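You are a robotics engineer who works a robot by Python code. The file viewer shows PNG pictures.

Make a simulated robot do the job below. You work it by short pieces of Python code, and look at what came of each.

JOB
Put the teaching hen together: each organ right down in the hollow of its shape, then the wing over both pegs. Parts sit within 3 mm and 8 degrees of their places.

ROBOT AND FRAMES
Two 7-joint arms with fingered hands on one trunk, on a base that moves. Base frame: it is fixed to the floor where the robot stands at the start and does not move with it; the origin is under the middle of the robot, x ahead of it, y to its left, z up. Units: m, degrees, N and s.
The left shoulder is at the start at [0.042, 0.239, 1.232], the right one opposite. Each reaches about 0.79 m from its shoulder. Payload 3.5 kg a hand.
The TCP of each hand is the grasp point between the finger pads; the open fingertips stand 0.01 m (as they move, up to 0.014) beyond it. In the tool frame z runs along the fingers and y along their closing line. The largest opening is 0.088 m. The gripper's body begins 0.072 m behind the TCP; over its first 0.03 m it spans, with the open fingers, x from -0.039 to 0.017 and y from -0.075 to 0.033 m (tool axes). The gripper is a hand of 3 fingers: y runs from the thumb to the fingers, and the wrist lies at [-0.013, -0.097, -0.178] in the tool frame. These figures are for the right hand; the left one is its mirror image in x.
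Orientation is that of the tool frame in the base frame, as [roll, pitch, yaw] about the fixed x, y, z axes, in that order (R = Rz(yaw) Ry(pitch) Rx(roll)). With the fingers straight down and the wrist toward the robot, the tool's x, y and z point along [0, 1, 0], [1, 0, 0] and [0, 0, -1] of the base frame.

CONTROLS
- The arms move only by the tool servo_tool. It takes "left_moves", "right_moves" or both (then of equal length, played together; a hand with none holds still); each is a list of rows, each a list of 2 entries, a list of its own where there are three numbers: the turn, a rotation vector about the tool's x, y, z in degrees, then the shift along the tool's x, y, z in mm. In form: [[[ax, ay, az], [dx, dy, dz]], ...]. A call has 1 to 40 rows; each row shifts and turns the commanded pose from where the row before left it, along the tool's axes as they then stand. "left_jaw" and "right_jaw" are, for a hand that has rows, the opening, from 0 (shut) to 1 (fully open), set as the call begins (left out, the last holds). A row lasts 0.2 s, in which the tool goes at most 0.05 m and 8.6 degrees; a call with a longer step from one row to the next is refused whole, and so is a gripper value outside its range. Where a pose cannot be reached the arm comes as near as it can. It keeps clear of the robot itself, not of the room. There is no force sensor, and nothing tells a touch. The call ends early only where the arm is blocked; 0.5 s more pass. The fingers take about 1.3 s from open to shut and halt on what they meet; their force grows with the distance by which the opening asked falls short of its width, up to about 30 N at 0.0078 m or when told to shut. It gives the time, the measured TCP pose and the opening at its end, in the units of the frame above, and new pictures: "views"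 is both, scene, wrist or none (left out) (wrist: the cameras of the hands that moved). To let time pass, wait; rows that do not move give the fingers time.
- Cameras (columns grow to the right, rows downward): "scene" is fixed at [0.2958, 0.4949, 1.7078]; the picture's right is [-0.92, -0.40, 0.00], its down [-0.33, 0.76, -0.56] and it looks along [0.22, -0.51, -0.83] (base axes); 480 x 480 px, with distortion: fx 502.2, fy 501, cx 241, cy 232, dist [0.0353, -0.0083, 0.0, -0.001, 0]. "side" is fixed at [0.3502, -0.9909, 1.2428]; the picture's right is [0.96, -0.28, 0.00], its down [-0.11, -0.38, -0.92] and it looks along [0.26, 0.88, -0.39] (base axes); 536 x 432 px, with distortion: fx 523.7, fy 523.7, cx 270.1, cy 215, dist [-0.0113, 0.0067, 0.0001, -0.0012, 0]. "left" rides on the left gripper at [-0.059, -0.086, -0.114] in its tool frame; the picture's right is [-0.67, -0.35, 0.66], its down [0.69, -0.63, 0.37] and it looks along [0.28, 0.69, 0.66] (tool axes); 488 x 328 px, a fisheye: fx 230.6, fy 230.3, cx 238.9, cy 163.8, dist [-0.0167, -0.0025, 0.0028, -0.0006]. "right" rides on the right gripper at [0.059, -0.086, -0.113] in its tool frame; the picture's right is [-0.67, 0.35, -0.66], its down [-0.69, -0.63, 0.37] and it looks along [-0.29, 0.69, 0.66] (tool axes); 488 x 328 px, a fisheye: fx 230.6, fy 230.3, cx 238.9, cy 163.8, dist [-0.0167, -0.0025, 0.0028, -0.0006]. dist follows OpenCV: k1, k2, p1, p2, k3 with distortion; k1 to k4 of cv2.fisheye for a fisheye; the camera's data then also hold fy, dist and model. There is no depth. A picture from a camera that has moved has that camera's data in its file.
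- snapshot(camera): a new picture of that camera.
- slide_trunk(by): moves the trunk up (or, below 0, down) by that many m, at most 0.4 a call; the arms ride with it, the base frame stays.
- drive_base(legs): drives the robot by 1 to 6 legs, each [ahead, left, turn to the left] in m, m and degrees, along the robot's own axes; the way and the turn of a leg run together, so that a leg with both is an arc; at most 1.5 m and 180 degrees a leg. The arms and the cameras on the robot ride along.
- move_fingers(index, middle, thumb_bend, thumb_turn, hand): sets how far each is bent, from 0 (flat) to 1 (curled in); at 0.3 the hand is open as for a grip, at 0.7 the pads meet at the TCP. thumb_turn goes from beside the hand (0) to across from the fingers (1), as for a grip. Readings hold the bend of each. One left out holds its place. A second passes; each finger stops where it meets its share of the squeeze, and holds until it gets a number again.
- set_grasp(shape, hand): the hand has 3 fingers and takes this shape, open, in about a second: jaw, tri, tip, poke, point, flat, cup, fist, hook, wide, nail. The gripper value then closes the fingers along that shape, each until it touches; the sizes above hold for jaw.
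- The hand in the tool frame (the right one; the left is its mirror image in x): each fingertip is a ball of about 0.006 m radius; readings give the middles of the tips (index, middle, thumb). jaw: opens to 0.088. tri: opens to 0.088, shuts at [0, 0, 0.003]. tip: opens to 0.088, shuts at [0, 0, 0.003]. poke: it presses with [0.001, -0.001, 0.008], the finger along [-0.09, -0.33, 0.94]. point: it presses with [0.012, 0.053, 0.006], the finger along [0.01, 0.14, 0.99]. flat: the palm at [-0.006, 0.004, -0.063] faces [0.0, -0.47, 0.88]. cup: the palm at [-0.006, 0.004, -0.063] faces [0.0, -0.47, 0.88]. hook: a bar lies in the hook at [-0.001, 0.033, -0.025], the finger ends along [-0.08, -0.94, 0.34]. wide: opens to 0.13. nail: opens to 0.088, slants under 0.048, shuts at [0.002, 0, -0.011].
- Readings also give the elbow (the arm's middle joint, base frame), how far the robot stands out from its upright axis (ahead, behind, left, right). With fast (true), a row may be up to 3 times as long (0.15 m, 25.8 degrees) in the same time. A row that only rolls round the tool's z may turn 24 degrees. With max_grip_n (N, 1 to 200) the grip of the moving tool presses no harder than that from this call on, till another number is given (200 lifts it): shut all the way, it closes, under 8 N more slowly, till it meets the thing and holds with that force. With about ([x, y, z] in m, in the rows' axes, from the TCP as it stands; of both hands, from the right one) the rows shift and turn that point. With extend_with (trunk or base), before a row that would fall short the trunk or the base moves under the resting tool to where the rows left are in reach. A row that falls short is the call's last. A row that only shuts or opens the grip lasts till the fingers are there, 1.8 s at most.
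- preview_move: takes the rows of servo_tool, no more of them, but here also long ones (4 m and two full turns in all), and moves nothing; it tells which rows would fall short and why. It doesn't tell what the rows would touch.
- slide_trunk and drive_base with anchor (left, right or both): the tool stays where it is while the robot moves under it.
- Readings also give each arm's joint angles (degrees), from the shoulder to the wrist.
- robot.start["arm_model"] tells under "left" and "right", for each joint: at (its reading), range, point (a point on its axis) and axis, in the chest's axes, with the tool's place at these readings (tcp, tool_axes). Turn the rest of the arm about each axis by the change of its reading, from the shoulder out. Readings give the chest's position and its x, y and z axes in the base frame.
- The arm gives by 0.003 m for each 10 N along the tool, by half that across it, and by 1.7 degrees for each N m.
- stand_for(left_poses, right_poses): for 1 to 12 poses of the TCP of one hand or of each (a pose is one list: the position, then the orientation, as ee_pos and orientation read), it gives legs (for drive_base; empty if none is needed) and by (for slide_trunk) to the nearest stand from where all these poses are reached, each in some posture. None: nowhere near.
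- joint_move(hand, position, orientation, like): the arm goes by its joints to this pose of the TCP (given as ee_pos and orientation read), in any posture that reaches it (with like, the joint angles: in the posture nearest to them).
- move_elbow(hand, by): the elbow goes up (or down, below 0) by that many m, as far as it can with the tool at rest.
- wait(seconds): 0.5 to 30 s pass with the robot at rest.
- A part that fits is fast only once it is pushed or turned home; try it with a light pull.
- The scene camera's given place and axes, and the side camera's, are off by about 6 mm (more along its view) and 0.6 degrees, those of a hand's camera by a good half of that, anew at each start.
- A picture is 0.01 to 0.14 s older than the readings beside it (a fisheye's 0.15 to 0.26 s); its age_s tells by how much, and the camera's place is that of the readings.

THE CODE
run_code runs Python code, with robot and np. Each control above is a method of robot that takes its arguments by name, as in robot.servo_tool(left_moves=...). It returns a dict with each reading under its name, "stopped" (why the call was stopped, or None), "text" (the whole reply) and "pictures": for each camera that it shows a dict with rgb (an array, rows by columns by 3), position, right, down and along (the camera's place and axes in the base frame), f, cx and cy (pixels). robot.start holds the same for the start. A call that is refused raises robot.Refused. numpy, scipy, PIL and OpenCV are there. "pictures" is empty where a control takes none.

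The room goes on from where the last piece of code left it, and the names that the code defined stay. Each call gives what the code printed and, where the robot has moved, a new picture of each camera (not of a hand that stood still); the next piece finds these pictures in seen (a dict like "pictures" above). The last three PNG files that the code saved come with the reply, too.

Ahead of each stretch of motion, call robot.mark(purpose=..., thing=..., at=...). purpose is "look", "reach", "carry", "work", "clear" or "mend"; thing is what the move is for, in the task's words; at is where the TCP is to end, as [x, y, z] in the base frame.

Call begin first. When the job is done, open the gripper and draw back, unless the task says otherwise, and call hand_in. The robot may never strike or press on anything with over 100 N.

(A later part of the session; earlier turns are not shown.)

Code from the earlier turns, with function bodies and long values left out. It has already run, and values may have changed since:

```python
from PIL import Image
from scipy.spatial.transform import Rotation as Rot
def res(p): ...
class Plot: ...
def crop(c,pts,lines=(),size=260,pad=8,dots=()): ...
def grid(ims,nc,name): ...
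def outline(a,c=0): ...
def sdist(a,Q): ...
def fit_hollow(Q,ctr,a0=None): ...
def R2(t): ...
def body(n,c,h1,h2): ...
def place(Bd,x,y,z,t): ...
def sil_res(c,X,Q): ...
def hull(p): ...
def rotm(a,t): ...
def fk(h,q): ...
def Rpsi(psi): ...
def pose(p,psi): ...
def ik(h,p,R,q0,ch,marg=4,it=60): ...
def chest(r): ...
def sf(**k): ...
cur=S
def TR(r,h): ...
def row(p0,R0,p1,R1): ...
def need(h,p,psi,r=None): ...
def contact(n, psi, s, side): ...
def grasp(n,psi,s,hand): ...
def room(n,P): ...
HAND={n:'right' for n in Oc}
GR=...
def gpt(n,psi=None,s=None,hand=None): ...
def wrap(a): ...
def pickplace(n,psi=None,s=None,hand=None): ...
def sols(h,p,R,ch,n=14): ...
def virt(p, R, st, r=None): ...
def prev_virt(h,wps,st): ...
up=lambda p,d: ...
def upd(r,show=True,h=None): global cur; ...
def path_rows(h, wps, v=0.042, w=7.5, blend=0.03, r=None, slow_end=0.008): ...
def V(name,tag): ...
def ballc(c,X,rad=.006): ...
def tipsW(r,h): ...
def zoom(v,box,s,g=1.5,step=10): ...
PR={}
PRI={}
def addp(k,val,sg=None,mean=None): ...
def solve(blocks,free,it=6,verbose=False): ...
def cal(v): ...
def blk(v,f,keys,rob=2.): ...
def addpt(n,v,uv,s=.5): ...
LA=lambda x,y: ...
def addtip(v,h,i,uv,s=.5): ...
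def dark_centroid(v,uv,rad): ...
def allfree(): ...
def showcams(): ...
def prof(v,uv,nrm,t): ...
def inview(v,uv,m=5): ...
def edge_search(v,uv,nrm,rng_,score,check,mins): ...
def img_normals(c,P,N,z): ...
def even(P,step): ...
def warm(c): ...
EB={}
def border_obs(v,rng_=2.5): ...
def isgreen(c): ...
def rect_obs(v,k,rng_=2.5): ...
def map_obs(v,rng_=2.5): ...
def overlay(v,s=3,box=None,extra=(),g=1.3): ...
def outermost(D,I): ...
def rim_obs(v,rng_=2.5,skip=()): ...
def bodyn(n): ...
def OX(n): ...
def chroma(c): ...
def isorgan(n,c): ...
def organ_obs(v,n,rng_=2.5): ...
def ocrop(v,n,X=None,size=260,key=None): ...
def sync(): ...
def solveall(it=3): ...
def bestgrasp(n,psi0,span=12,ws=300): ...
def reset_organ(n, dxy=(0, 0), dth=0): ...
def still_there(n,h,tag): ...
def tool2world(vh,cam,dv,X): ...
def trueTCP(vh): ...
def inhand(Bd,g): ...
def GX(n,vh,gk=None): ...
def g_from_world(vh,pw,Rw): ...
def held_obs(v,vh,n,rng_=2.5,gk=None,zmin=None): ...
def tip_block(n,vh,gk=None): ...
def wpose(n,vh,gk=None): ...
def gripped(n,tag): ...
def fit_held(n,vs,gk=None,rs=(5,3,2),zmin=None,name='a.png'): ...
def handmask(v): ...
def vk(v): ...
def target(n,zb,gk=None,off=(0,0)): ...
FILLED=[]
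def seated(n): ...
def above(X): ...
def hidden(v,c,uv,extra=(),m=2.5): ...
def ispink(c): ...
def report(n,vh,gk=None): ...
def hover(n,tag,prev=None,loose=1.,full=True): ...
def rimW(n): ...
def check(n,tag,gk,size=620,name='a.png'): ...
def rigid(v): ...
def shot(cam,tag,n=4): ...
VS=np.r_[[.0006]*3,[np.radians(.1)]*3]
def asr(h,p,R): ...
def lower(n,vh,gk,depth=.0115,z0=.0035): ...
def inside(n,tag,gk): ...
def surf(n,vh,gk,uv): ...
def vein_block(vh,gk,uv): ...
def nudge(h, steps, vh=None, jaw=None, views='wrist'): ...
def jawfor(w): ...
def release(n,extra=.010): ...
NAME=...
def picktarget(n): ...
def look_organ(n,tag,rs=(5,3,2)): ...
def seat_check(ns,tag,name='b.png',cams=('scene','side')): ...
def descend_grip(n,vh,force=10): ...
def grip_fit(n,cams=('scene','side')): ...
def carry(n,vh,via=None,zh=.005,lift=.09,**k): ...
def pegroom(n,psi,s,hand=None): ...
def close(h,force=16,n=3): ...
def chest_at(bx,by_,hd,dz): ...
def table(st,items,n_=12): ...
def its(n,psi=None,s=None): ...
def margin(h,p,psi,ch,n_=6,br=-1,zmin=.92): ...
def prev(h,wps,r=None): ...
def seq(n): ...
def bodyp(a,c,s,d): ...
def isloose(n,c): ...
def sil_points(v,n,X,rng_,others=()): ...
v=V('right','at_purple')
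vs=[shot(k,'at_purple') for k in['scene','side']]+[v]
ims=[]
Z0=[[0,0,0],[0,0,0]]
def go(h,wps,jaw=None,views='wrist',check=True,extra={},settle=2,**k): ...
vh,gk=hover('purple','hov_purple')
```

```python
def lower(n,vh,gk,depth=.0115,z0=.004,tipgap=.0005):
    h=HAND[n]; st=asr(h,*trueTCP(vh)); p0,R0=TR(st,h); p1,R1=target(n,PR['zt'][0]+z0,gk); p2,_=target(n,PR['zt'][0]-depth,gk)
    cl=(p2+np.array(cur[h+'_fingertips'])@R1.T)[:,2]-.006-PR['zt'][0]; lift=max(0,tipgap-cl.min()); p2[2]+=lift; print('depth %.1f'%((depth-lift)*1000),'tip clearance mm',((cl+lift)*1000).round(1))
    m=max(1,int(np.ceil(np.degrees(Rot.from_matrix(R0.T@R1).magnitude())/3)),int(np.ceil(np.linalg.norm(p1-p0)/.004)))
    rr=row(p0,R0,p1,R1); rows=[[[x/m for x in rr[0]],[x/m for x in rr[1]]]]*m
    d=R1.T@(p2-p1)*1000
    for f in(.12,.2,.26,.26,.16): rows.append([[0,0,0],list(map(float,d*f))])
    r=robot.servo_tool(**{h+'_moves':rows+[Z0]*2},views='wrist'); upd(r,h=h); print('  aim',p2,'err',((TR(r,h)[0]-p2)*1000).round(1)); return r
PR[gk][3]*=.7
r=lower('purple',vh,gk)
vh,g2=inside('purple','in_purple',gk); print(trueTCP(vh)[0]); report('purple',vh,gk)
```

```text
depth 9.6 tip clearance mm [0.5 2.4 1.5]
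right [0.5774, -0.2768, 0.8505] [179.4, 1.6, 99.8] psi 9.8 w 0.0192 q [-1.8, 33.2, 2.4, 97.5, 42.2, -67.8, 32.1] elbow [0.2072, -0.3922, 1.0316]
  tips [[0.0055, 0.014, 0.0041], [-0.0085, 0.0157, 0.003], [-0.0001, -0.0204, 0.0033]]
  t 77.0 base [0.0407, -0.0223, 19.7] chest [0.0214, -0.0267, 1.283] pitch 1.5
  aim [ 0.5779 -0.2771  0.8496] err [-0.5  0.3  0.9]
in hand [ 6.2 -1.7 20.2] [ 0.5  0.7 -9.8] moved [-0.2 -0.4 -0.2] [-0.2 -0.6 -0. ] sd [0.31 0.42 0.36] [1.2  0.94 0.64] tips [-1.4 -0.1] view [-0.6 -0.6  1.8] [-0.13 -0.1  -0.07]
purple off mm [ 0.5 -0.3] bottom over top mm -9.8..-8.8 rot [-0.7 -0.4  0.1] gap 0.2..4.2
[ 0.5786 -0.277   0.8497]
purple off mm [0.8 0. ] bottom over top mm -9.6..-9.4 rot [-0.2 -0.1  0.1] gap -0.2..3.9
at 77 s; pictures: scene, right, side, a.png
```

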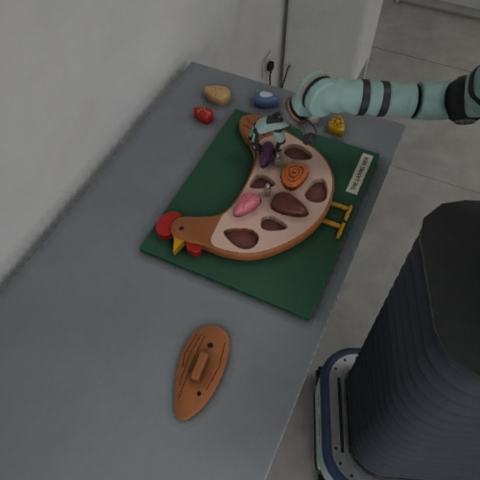

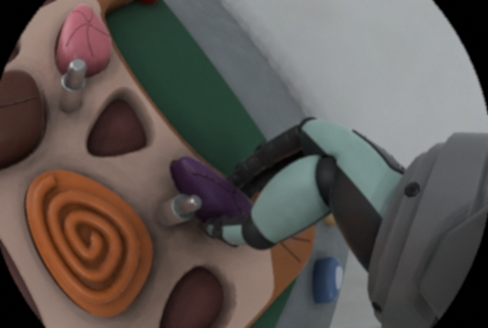

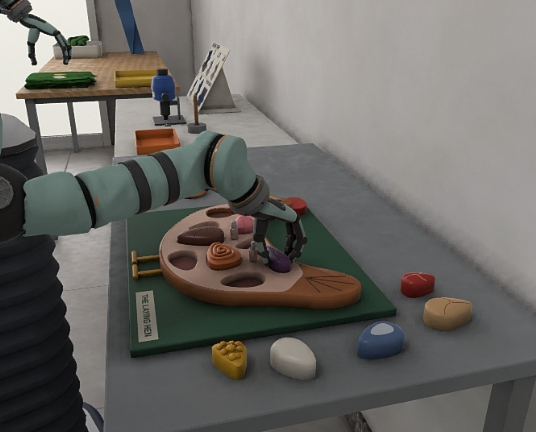

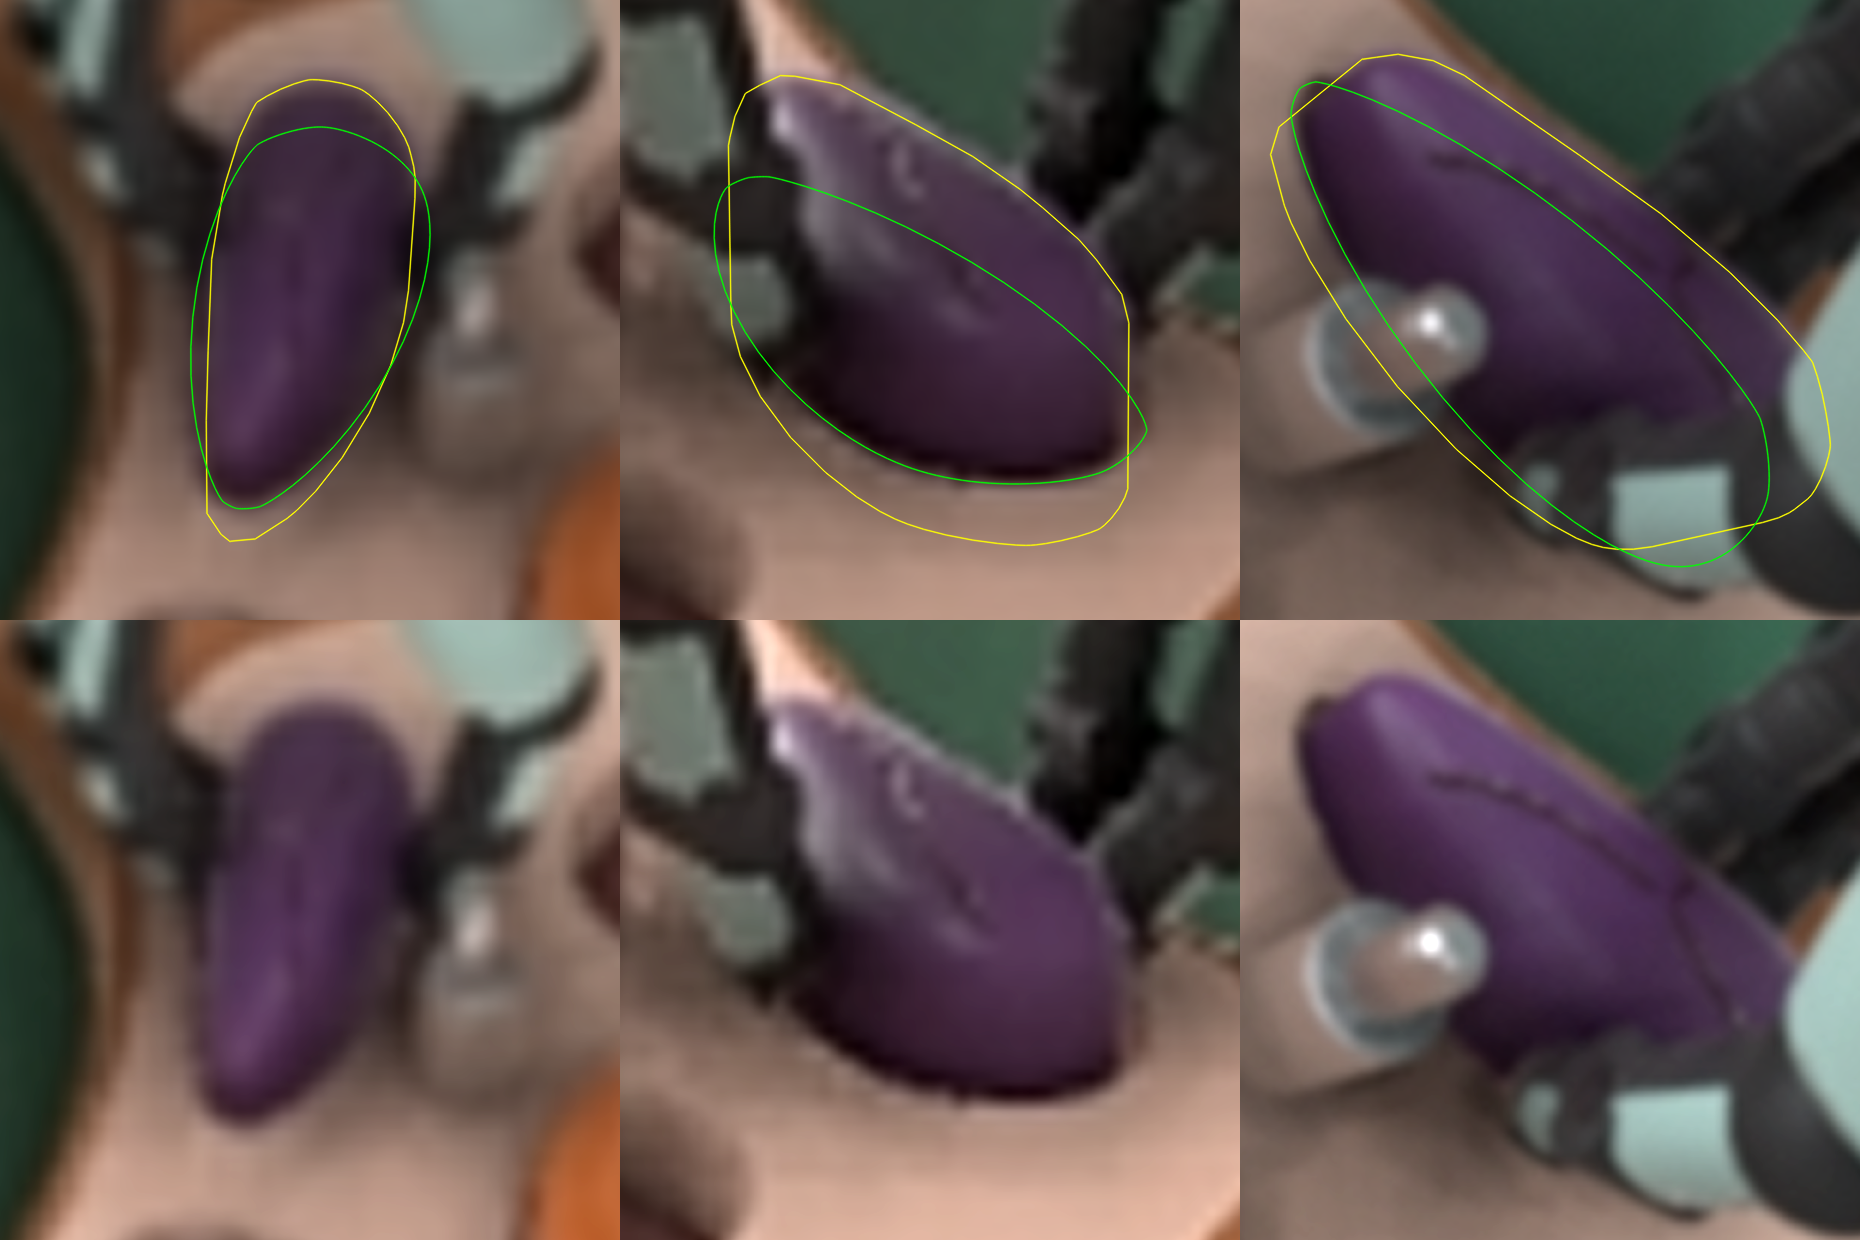

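```python
def next_organ(n,psi0,span=5,open_extra=.022,via=None,lift=.055,**k):
    h=HAND[n]; sync(); GR[n]=bestgrasp(n,psi0,span); a,pa=picktarget(n); p0,R0=TR(cur,h)
    robot.mark(purpose='reach',thing=NAME[n],at=[float(v) for v in a])
    r=go(h,[(up(p0,lift),R0)]+(via or [])+[(up(a,.08),pa),(up(a,.04),pa)],jaw=jawfor(gpt(n)[1]+open_extra),blend=.025,**k)
    if r is None: return None
    vh=look_organ(n,'pre'+n); seat_check(FILLED,'pre'+n); return vh
release('purple',.008)
vh=next_organ('white',-92)
```

```text
right [0.5778, -0.2782, 0.849] [179.4, 1.6, 99.8] psi 9.8 w 0.0354 q [-1.8, 33.2, 2.3, 97.4, 42.1, -67.6, 32.0] elbow [0.2072, -0.3922, 1.0316]
  tips [[0.0042, 0.0253, 0.0035], [-0.0091, 0.0241, 0.004], [-0.0004, -0.026, 0.0024]]
  t 78.4 base [0.0407, -0.0223, 19.7] chest [0.0215, -0.0267, 1.283] pitch 1.5
white psi -97.0 s 7 ang [-1, 7, -8] df 0.2 ['orange:16', 'purple:55', 'orange:63'] w 44.9
right [0.5312, -0.4716, 0.8644] [179.7, 0.1, 114.1] psi 24.1 w 0.0671 q [-15.7, 48.2, 20.3, 80.7, 90.0, -60.6, -22.1] elbow [0.1688, -0.4742, 1.0937]
  tips [[0.0049, 0.039, 0.0039], [-0.0092, 0.0379, 0.0041], [0.0, -0.0394, 0.003]]
  t 80.7 base [0.0407, -0.0223, 19.7] chest [0.0217, -0.0272, 1.2839] pitch 1.5
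  rows 11 err mm [-0.3  1.6  1.7] deg [ 0.03 -0.31 -0.21]
white [ 0.5352 -0.4788] 121.2 changed [-0.2  0.4 -0.1] view [0.8 0.4 0.3] [0.0222 0.0089 0.01  ] 75
at 81 s; pictures: scene, right, side, a.png, b.png
```

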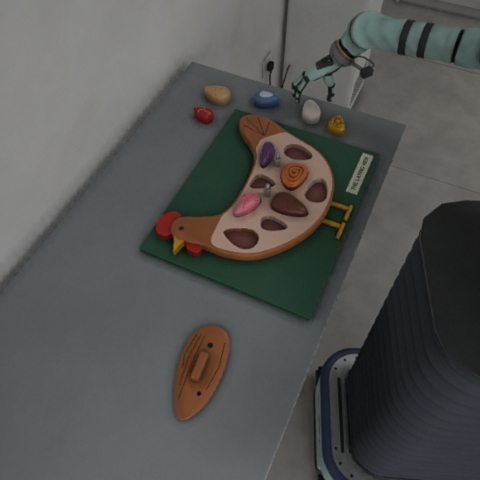

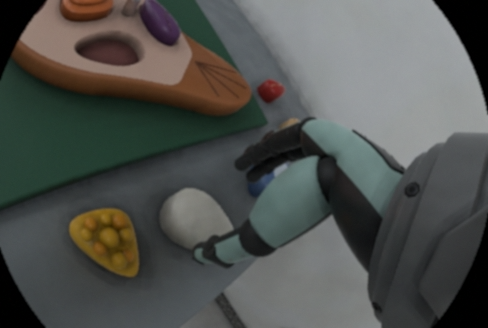

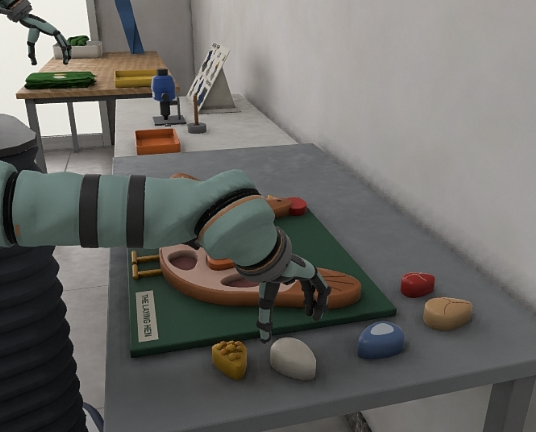

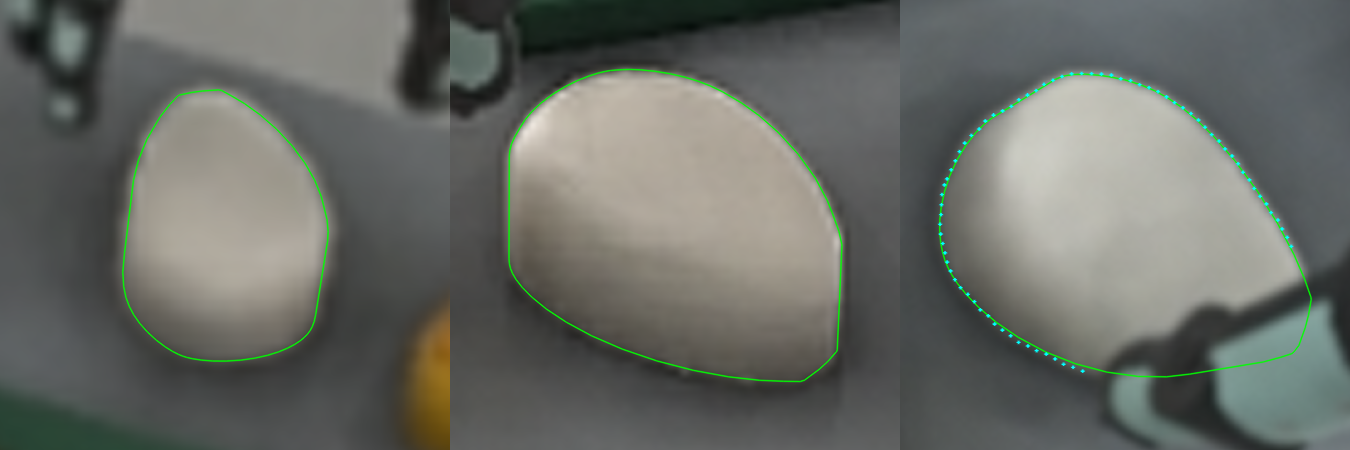

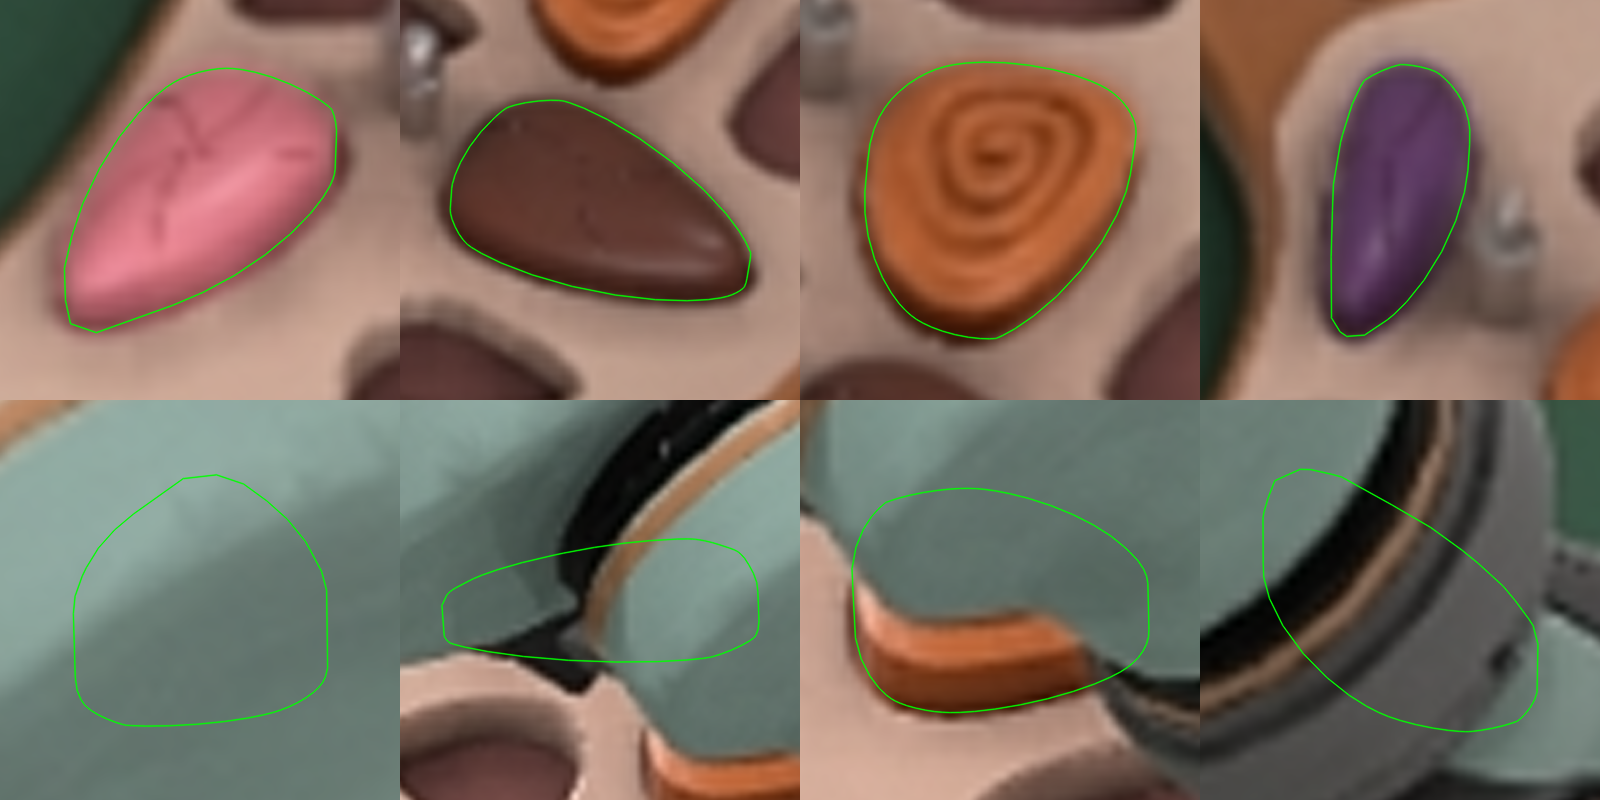

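```python
def picktarget(n):
    (a,pa),_=pickplace(n); a[2]=PR['ztab'][0]+.0222; return a,pa
GR['white']=bestgrasp('white',-91,1); print(pegroom('white',*GR['white']))
organ_obs(vh,'yellow',3)
vh=descend_grip('white',vh,16)
if vh is not None:
    p0,R0=trueTCP(vh); pt,Rt=target('white',PR['zt'][0]); print(prev('right',[(up(p0,.09),R0),(up(pt,.055),Rt),(up(pt,-.012),Rt)]))
```

```text
white psi -92.0 s 8 ang [1, 8, -10] df 0.4 ['orange:15', 'purple:52', 'purple:63'] w 44.8
9.7
true TCP [ 0.5316 -0.4727  0.8643]
right [0.5311, -0.472, 0.8227] [-179.9, -0.2, 119.2] psi 29.2 w 0.0671 q [-10.9, 45.4, 18.5, 70.5, 94.1, -61.2, -36.2] elbow [0.1841, -0.4589, 1.0789]
  tips [[0.0049, 0.039, 0.0039], [-0.0092, 0.0379, 0.0041], [0.0, -0.0394, 0.003]]
  t 82.0 base [0.0407, -0.0223, 19.7] chest [0.0218, -0.0272, 1.2839] pitch 1.5
  rows 6 err mm [ 0.2  0.  -0.8] deg [0.13 0.18 0.03]
in place? 49 points, median miss 0.76 px
right [0.5311, -0.4721, 0.8228] [-179.9, -0.2, 119.2] psi 29.2 w 0.0388 q [-11.0, 45.4, 18.5, 70.6, 94.0, -61.2, -36.1] elbow [0.1865, -0.4576, 1.0802]
  tips [[0.0047, 0.0237, 0.0034], [-0.0091, 0.0239, 0.0023], [0.0003, -0.0292, 0.0029]]
  t 83.9 base [0.0407, -0.0223, 19.7] chest [0.0218, -0.0272, 1.2839] pitch 1.5
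in hand [-6.7 -2.2 21.4] [ 0.1 -0.1 93.3] moved [ 0.7 -0.5 -0. ] [0.2 0.2 0.4] sd [0.17 0.3  0.26] [0.59 0.45 0.77] tips [-0.4  0.6] view [-0.2 -0.5 -0.1] [-0.09  0.01  0.14]
every row is in reach
at 84 s; pictures: scene, right, side, a.png
```

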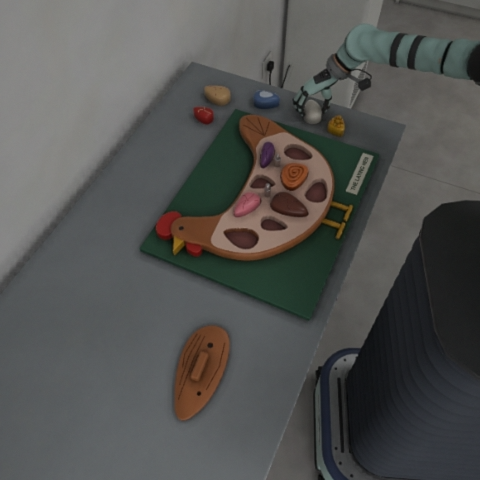

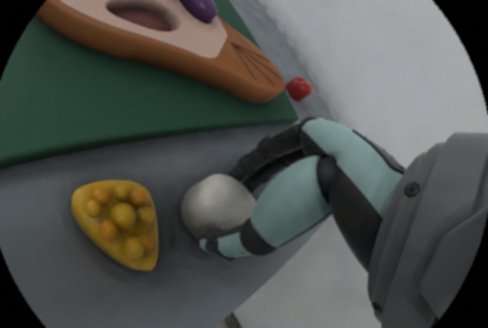

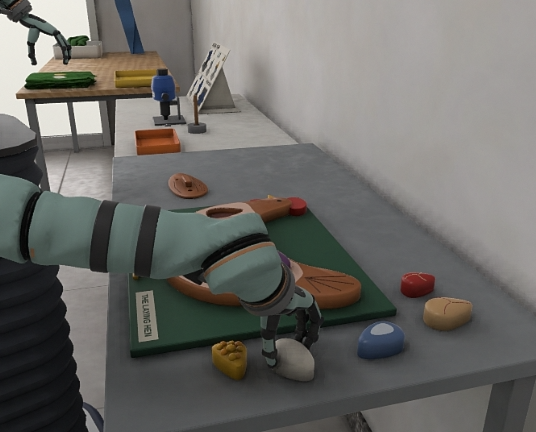

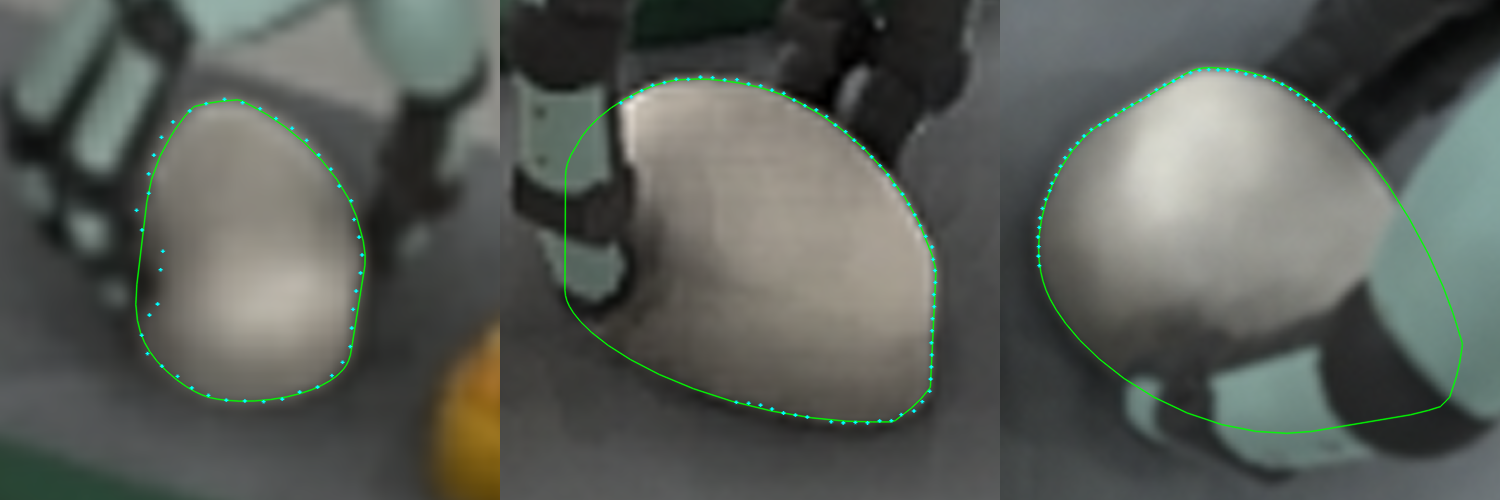

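```python
solveall(2); sync()
r=carry('white',vh,zh=.006)
vh,gk=hover('white','hov_white'); check('white','hov_white',gk,name='c.png')
```

```text
right [0.5197, -0.313, 0.8658] [179.7, 0.0, -3.0] psi -93.0 w 0.0362 q [14.0, -0.2, 24.0, 95.1, 4.4, -130.9, 129.6] elbow [0.2277, -0.2137, 0.9949]
  tips [[0.0058, 0.023, 0.0044], [-0.0095, 0.0238, 0.0025], [-0.0001, -0.0283, 0.0019]]
  t 89.6 base [0.0407, -0.0223, 19.7] chest [0.0214, -0.0259, 1.2829] pitch 1.6
  rows 24 err mm [-0.6  0.1 -0.1] deg [-0.25  0.15  0.2 ]
in hand [-5.  -2.3 21.1] [ 1.8  0.6 92.1] moved [ 1.8 -0.1 -0.1] [ 1.7  0.8 -1.1] sd [0.19 0.32 0.21] [1.07 0.61 0.91] tips [-1.8  0.2] view [-0.6 -0.2 -1. ] [ 0.12 -0.01 -0.11]
white off mm [2.3 0.4] bottom over top mm 5.5..7.0 rot [ 1.6 -0.8 -1.1] gap -0.3..4.9
scene [-4.2 -2.5  2.6] [-0.56  0.31 -0.28]
side [ 1.4 -0.7 -2.3] [ 0.05 -0.33 -0.07]
right [ 0.9  2.1 -2. ] [-0.33 -0.18  0.  ]
left [-4.4  1.4 -0.9] [ 0.25  0.12 -0.23]
at 90 s; pictures: scene, right, side, a.png, b.png, c.png
```

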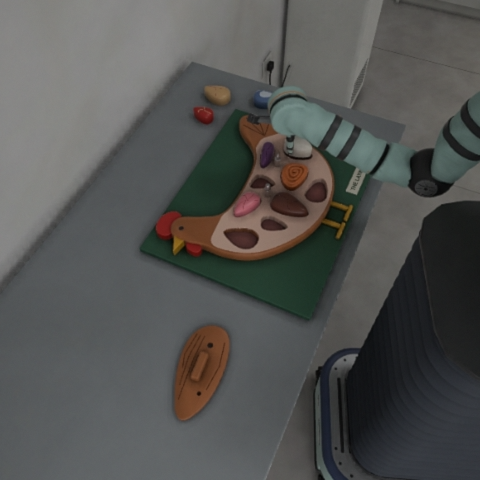

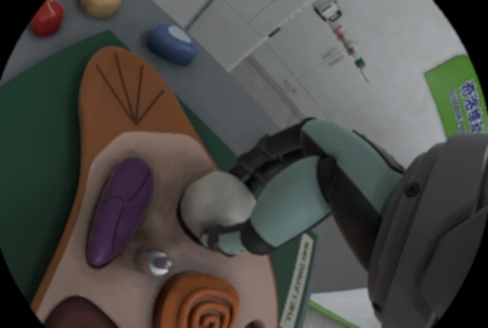

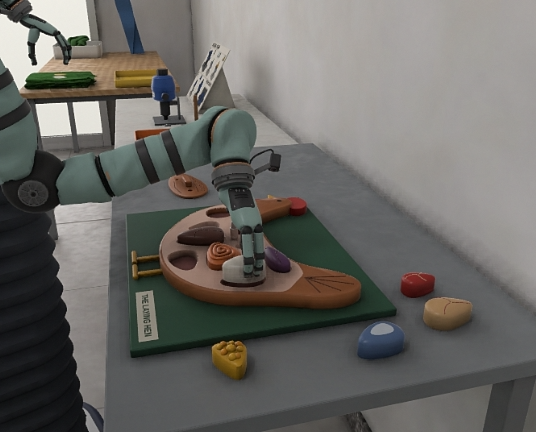

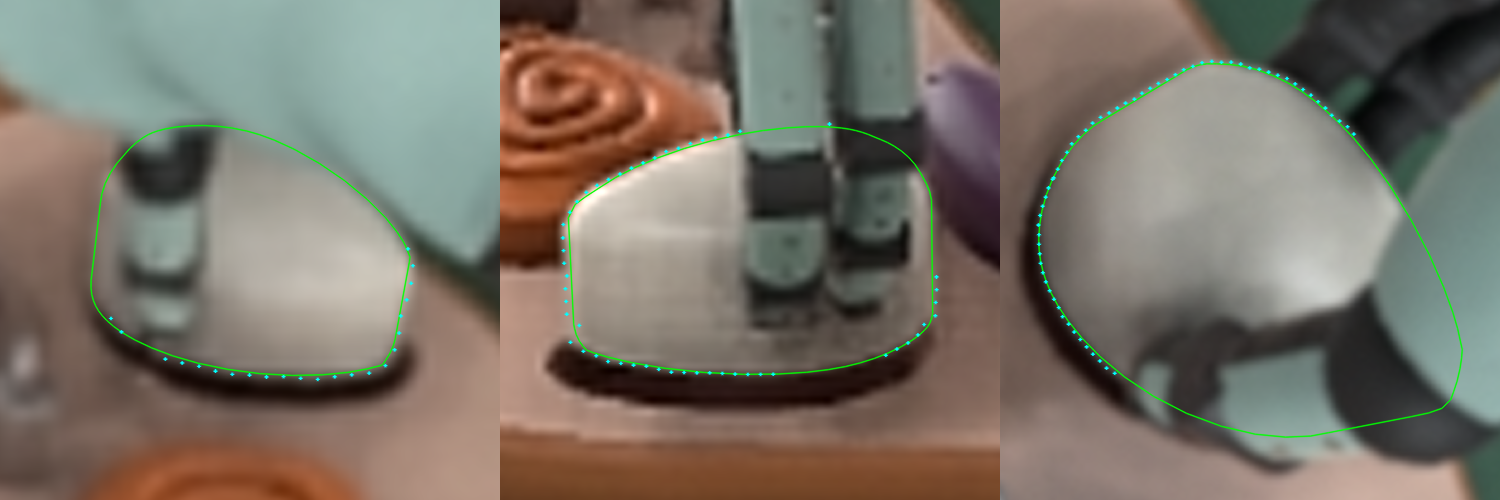

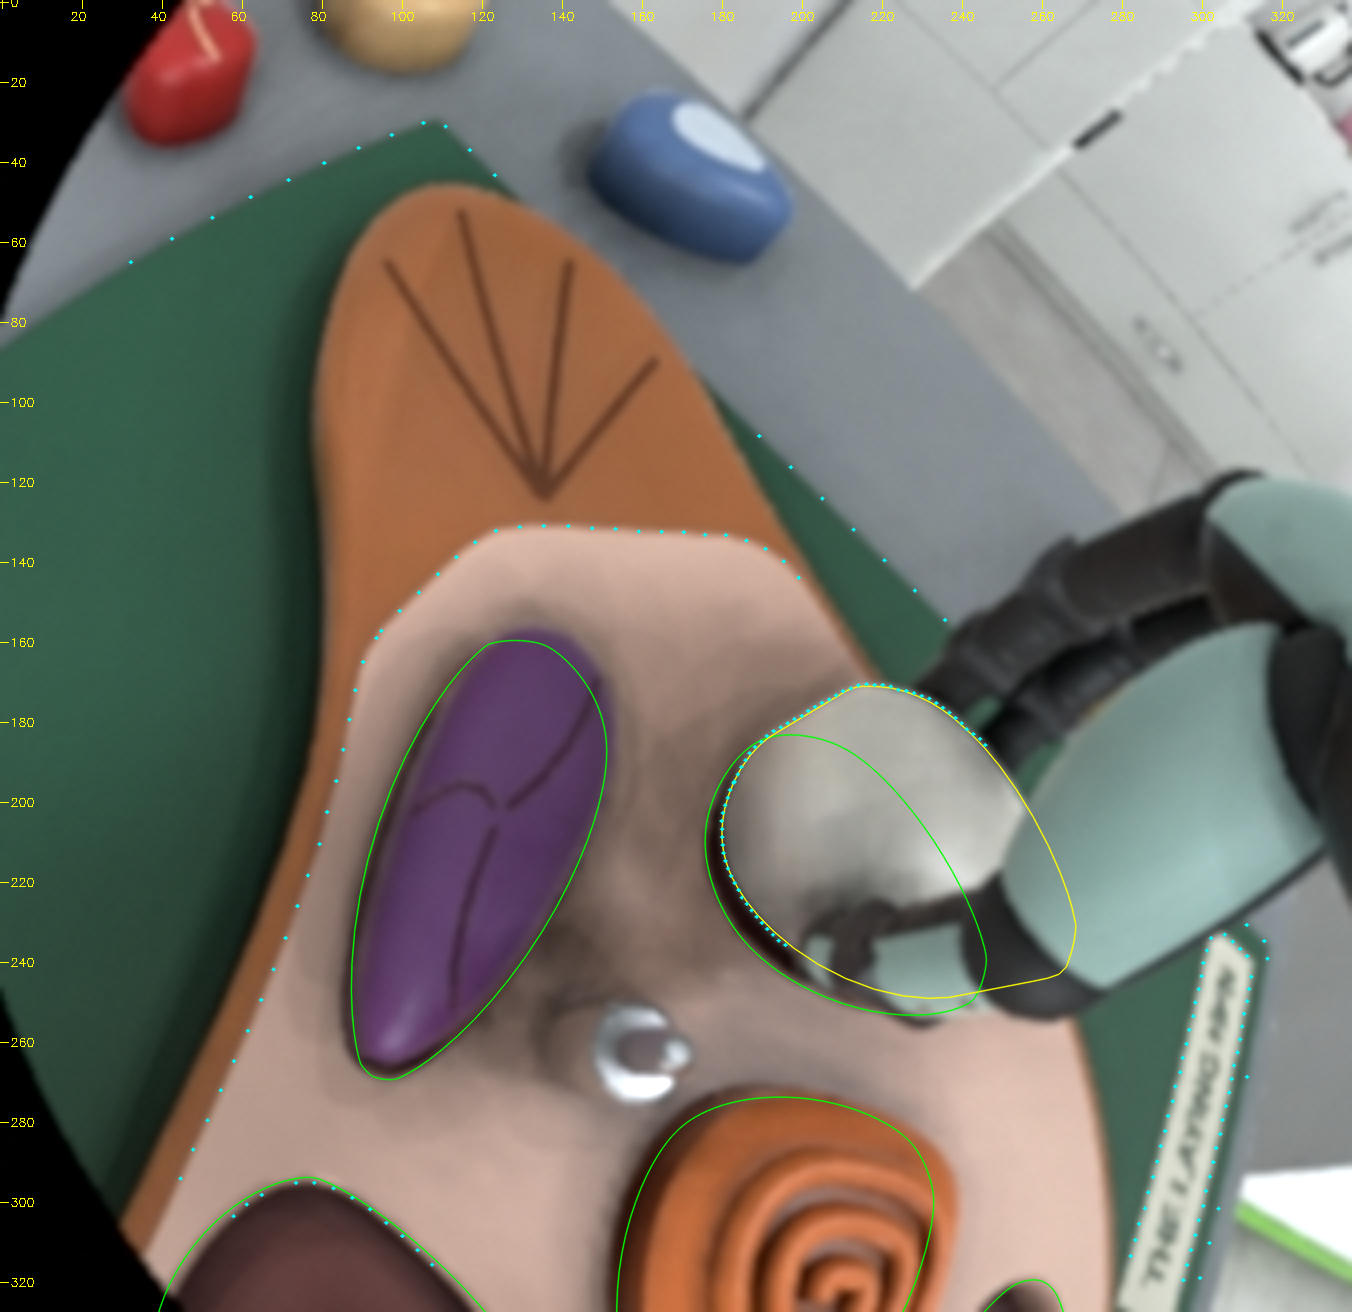

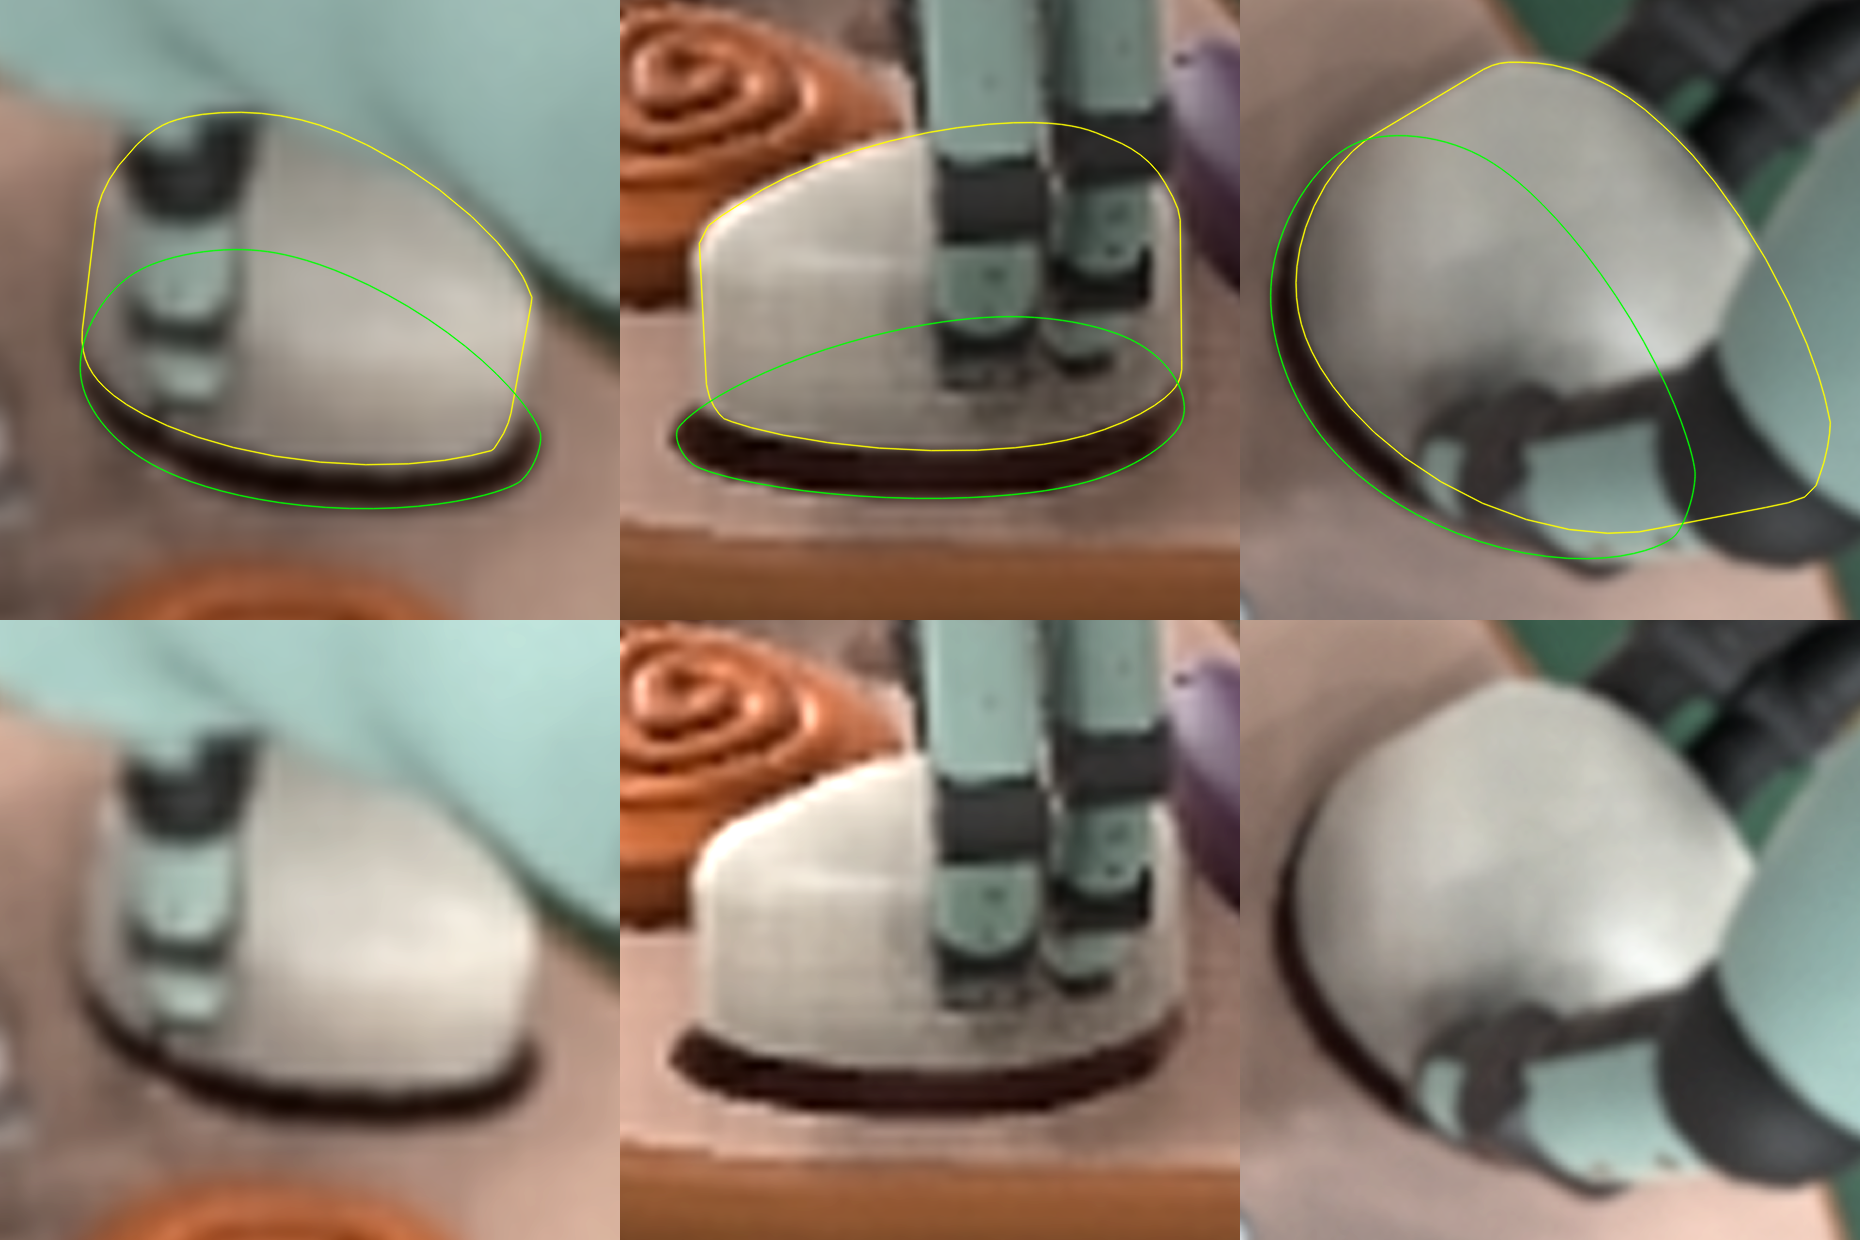

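```python
PR[gk][3]*=.7; PR[gk][0]-=.0002
r=lower('white',vh,gk)
vh,g2=inside('white','in_white',gk); print(trueTCP(vh)[0]); report('white',vh,gk)
```

```text
depth 10.7 tip clearance mm [0.5 2.6 1.9]
right [0.5187, -0.3123, 0.8491] [178.9, 0.7, -2.0] psi -92.0 w 0.0362 q [12.8, 0.4, 22.2, 92.4, 3.3, -128.0, 129.8] elbow [0.2243, -0.2197, 0.9917]
  tips [[0.005, 0.023, 0.0039], [-0.0095, 0.0238, 0.0025], [-0.0001, -0.0292, 0.0017]]
  t 91.3 base [0.0407, -0.0223, 19.7] chest [0.0214, -0.026, 1.2829] pitch 1.6
  aim [ 0.5191 -0.3126  0.8491] err [-0.4  0.3  0. ]
in hand [-5.4 -2.2 20.9] [ 1.2  0.3 91.7] moved [-0.2  0.1 -0.3] [-0.1 -0.3 -0.4] sd [0.39 0.37 0.29] [1.39 0.94 1.37] tips [-1.9 -0.3] view [-0.4 -0.2 -0.5] [-0.04  0.05 -0.13]
white off mm [-0.3 -0.1] bottom over top mm -10.3..-10.1 rot [ 0.   0.2 -0.5] gap 1.4..2.8
[ 0.5189 -0.3127  0.8493]
white off mm [-0.1 -0. ] bottom over top mm -10.5..-10.4 rot [ 0.1 -0.1 -0. ] gap 1.6..2.7
at 91 s; pictures: scene, right, side, a.png
```

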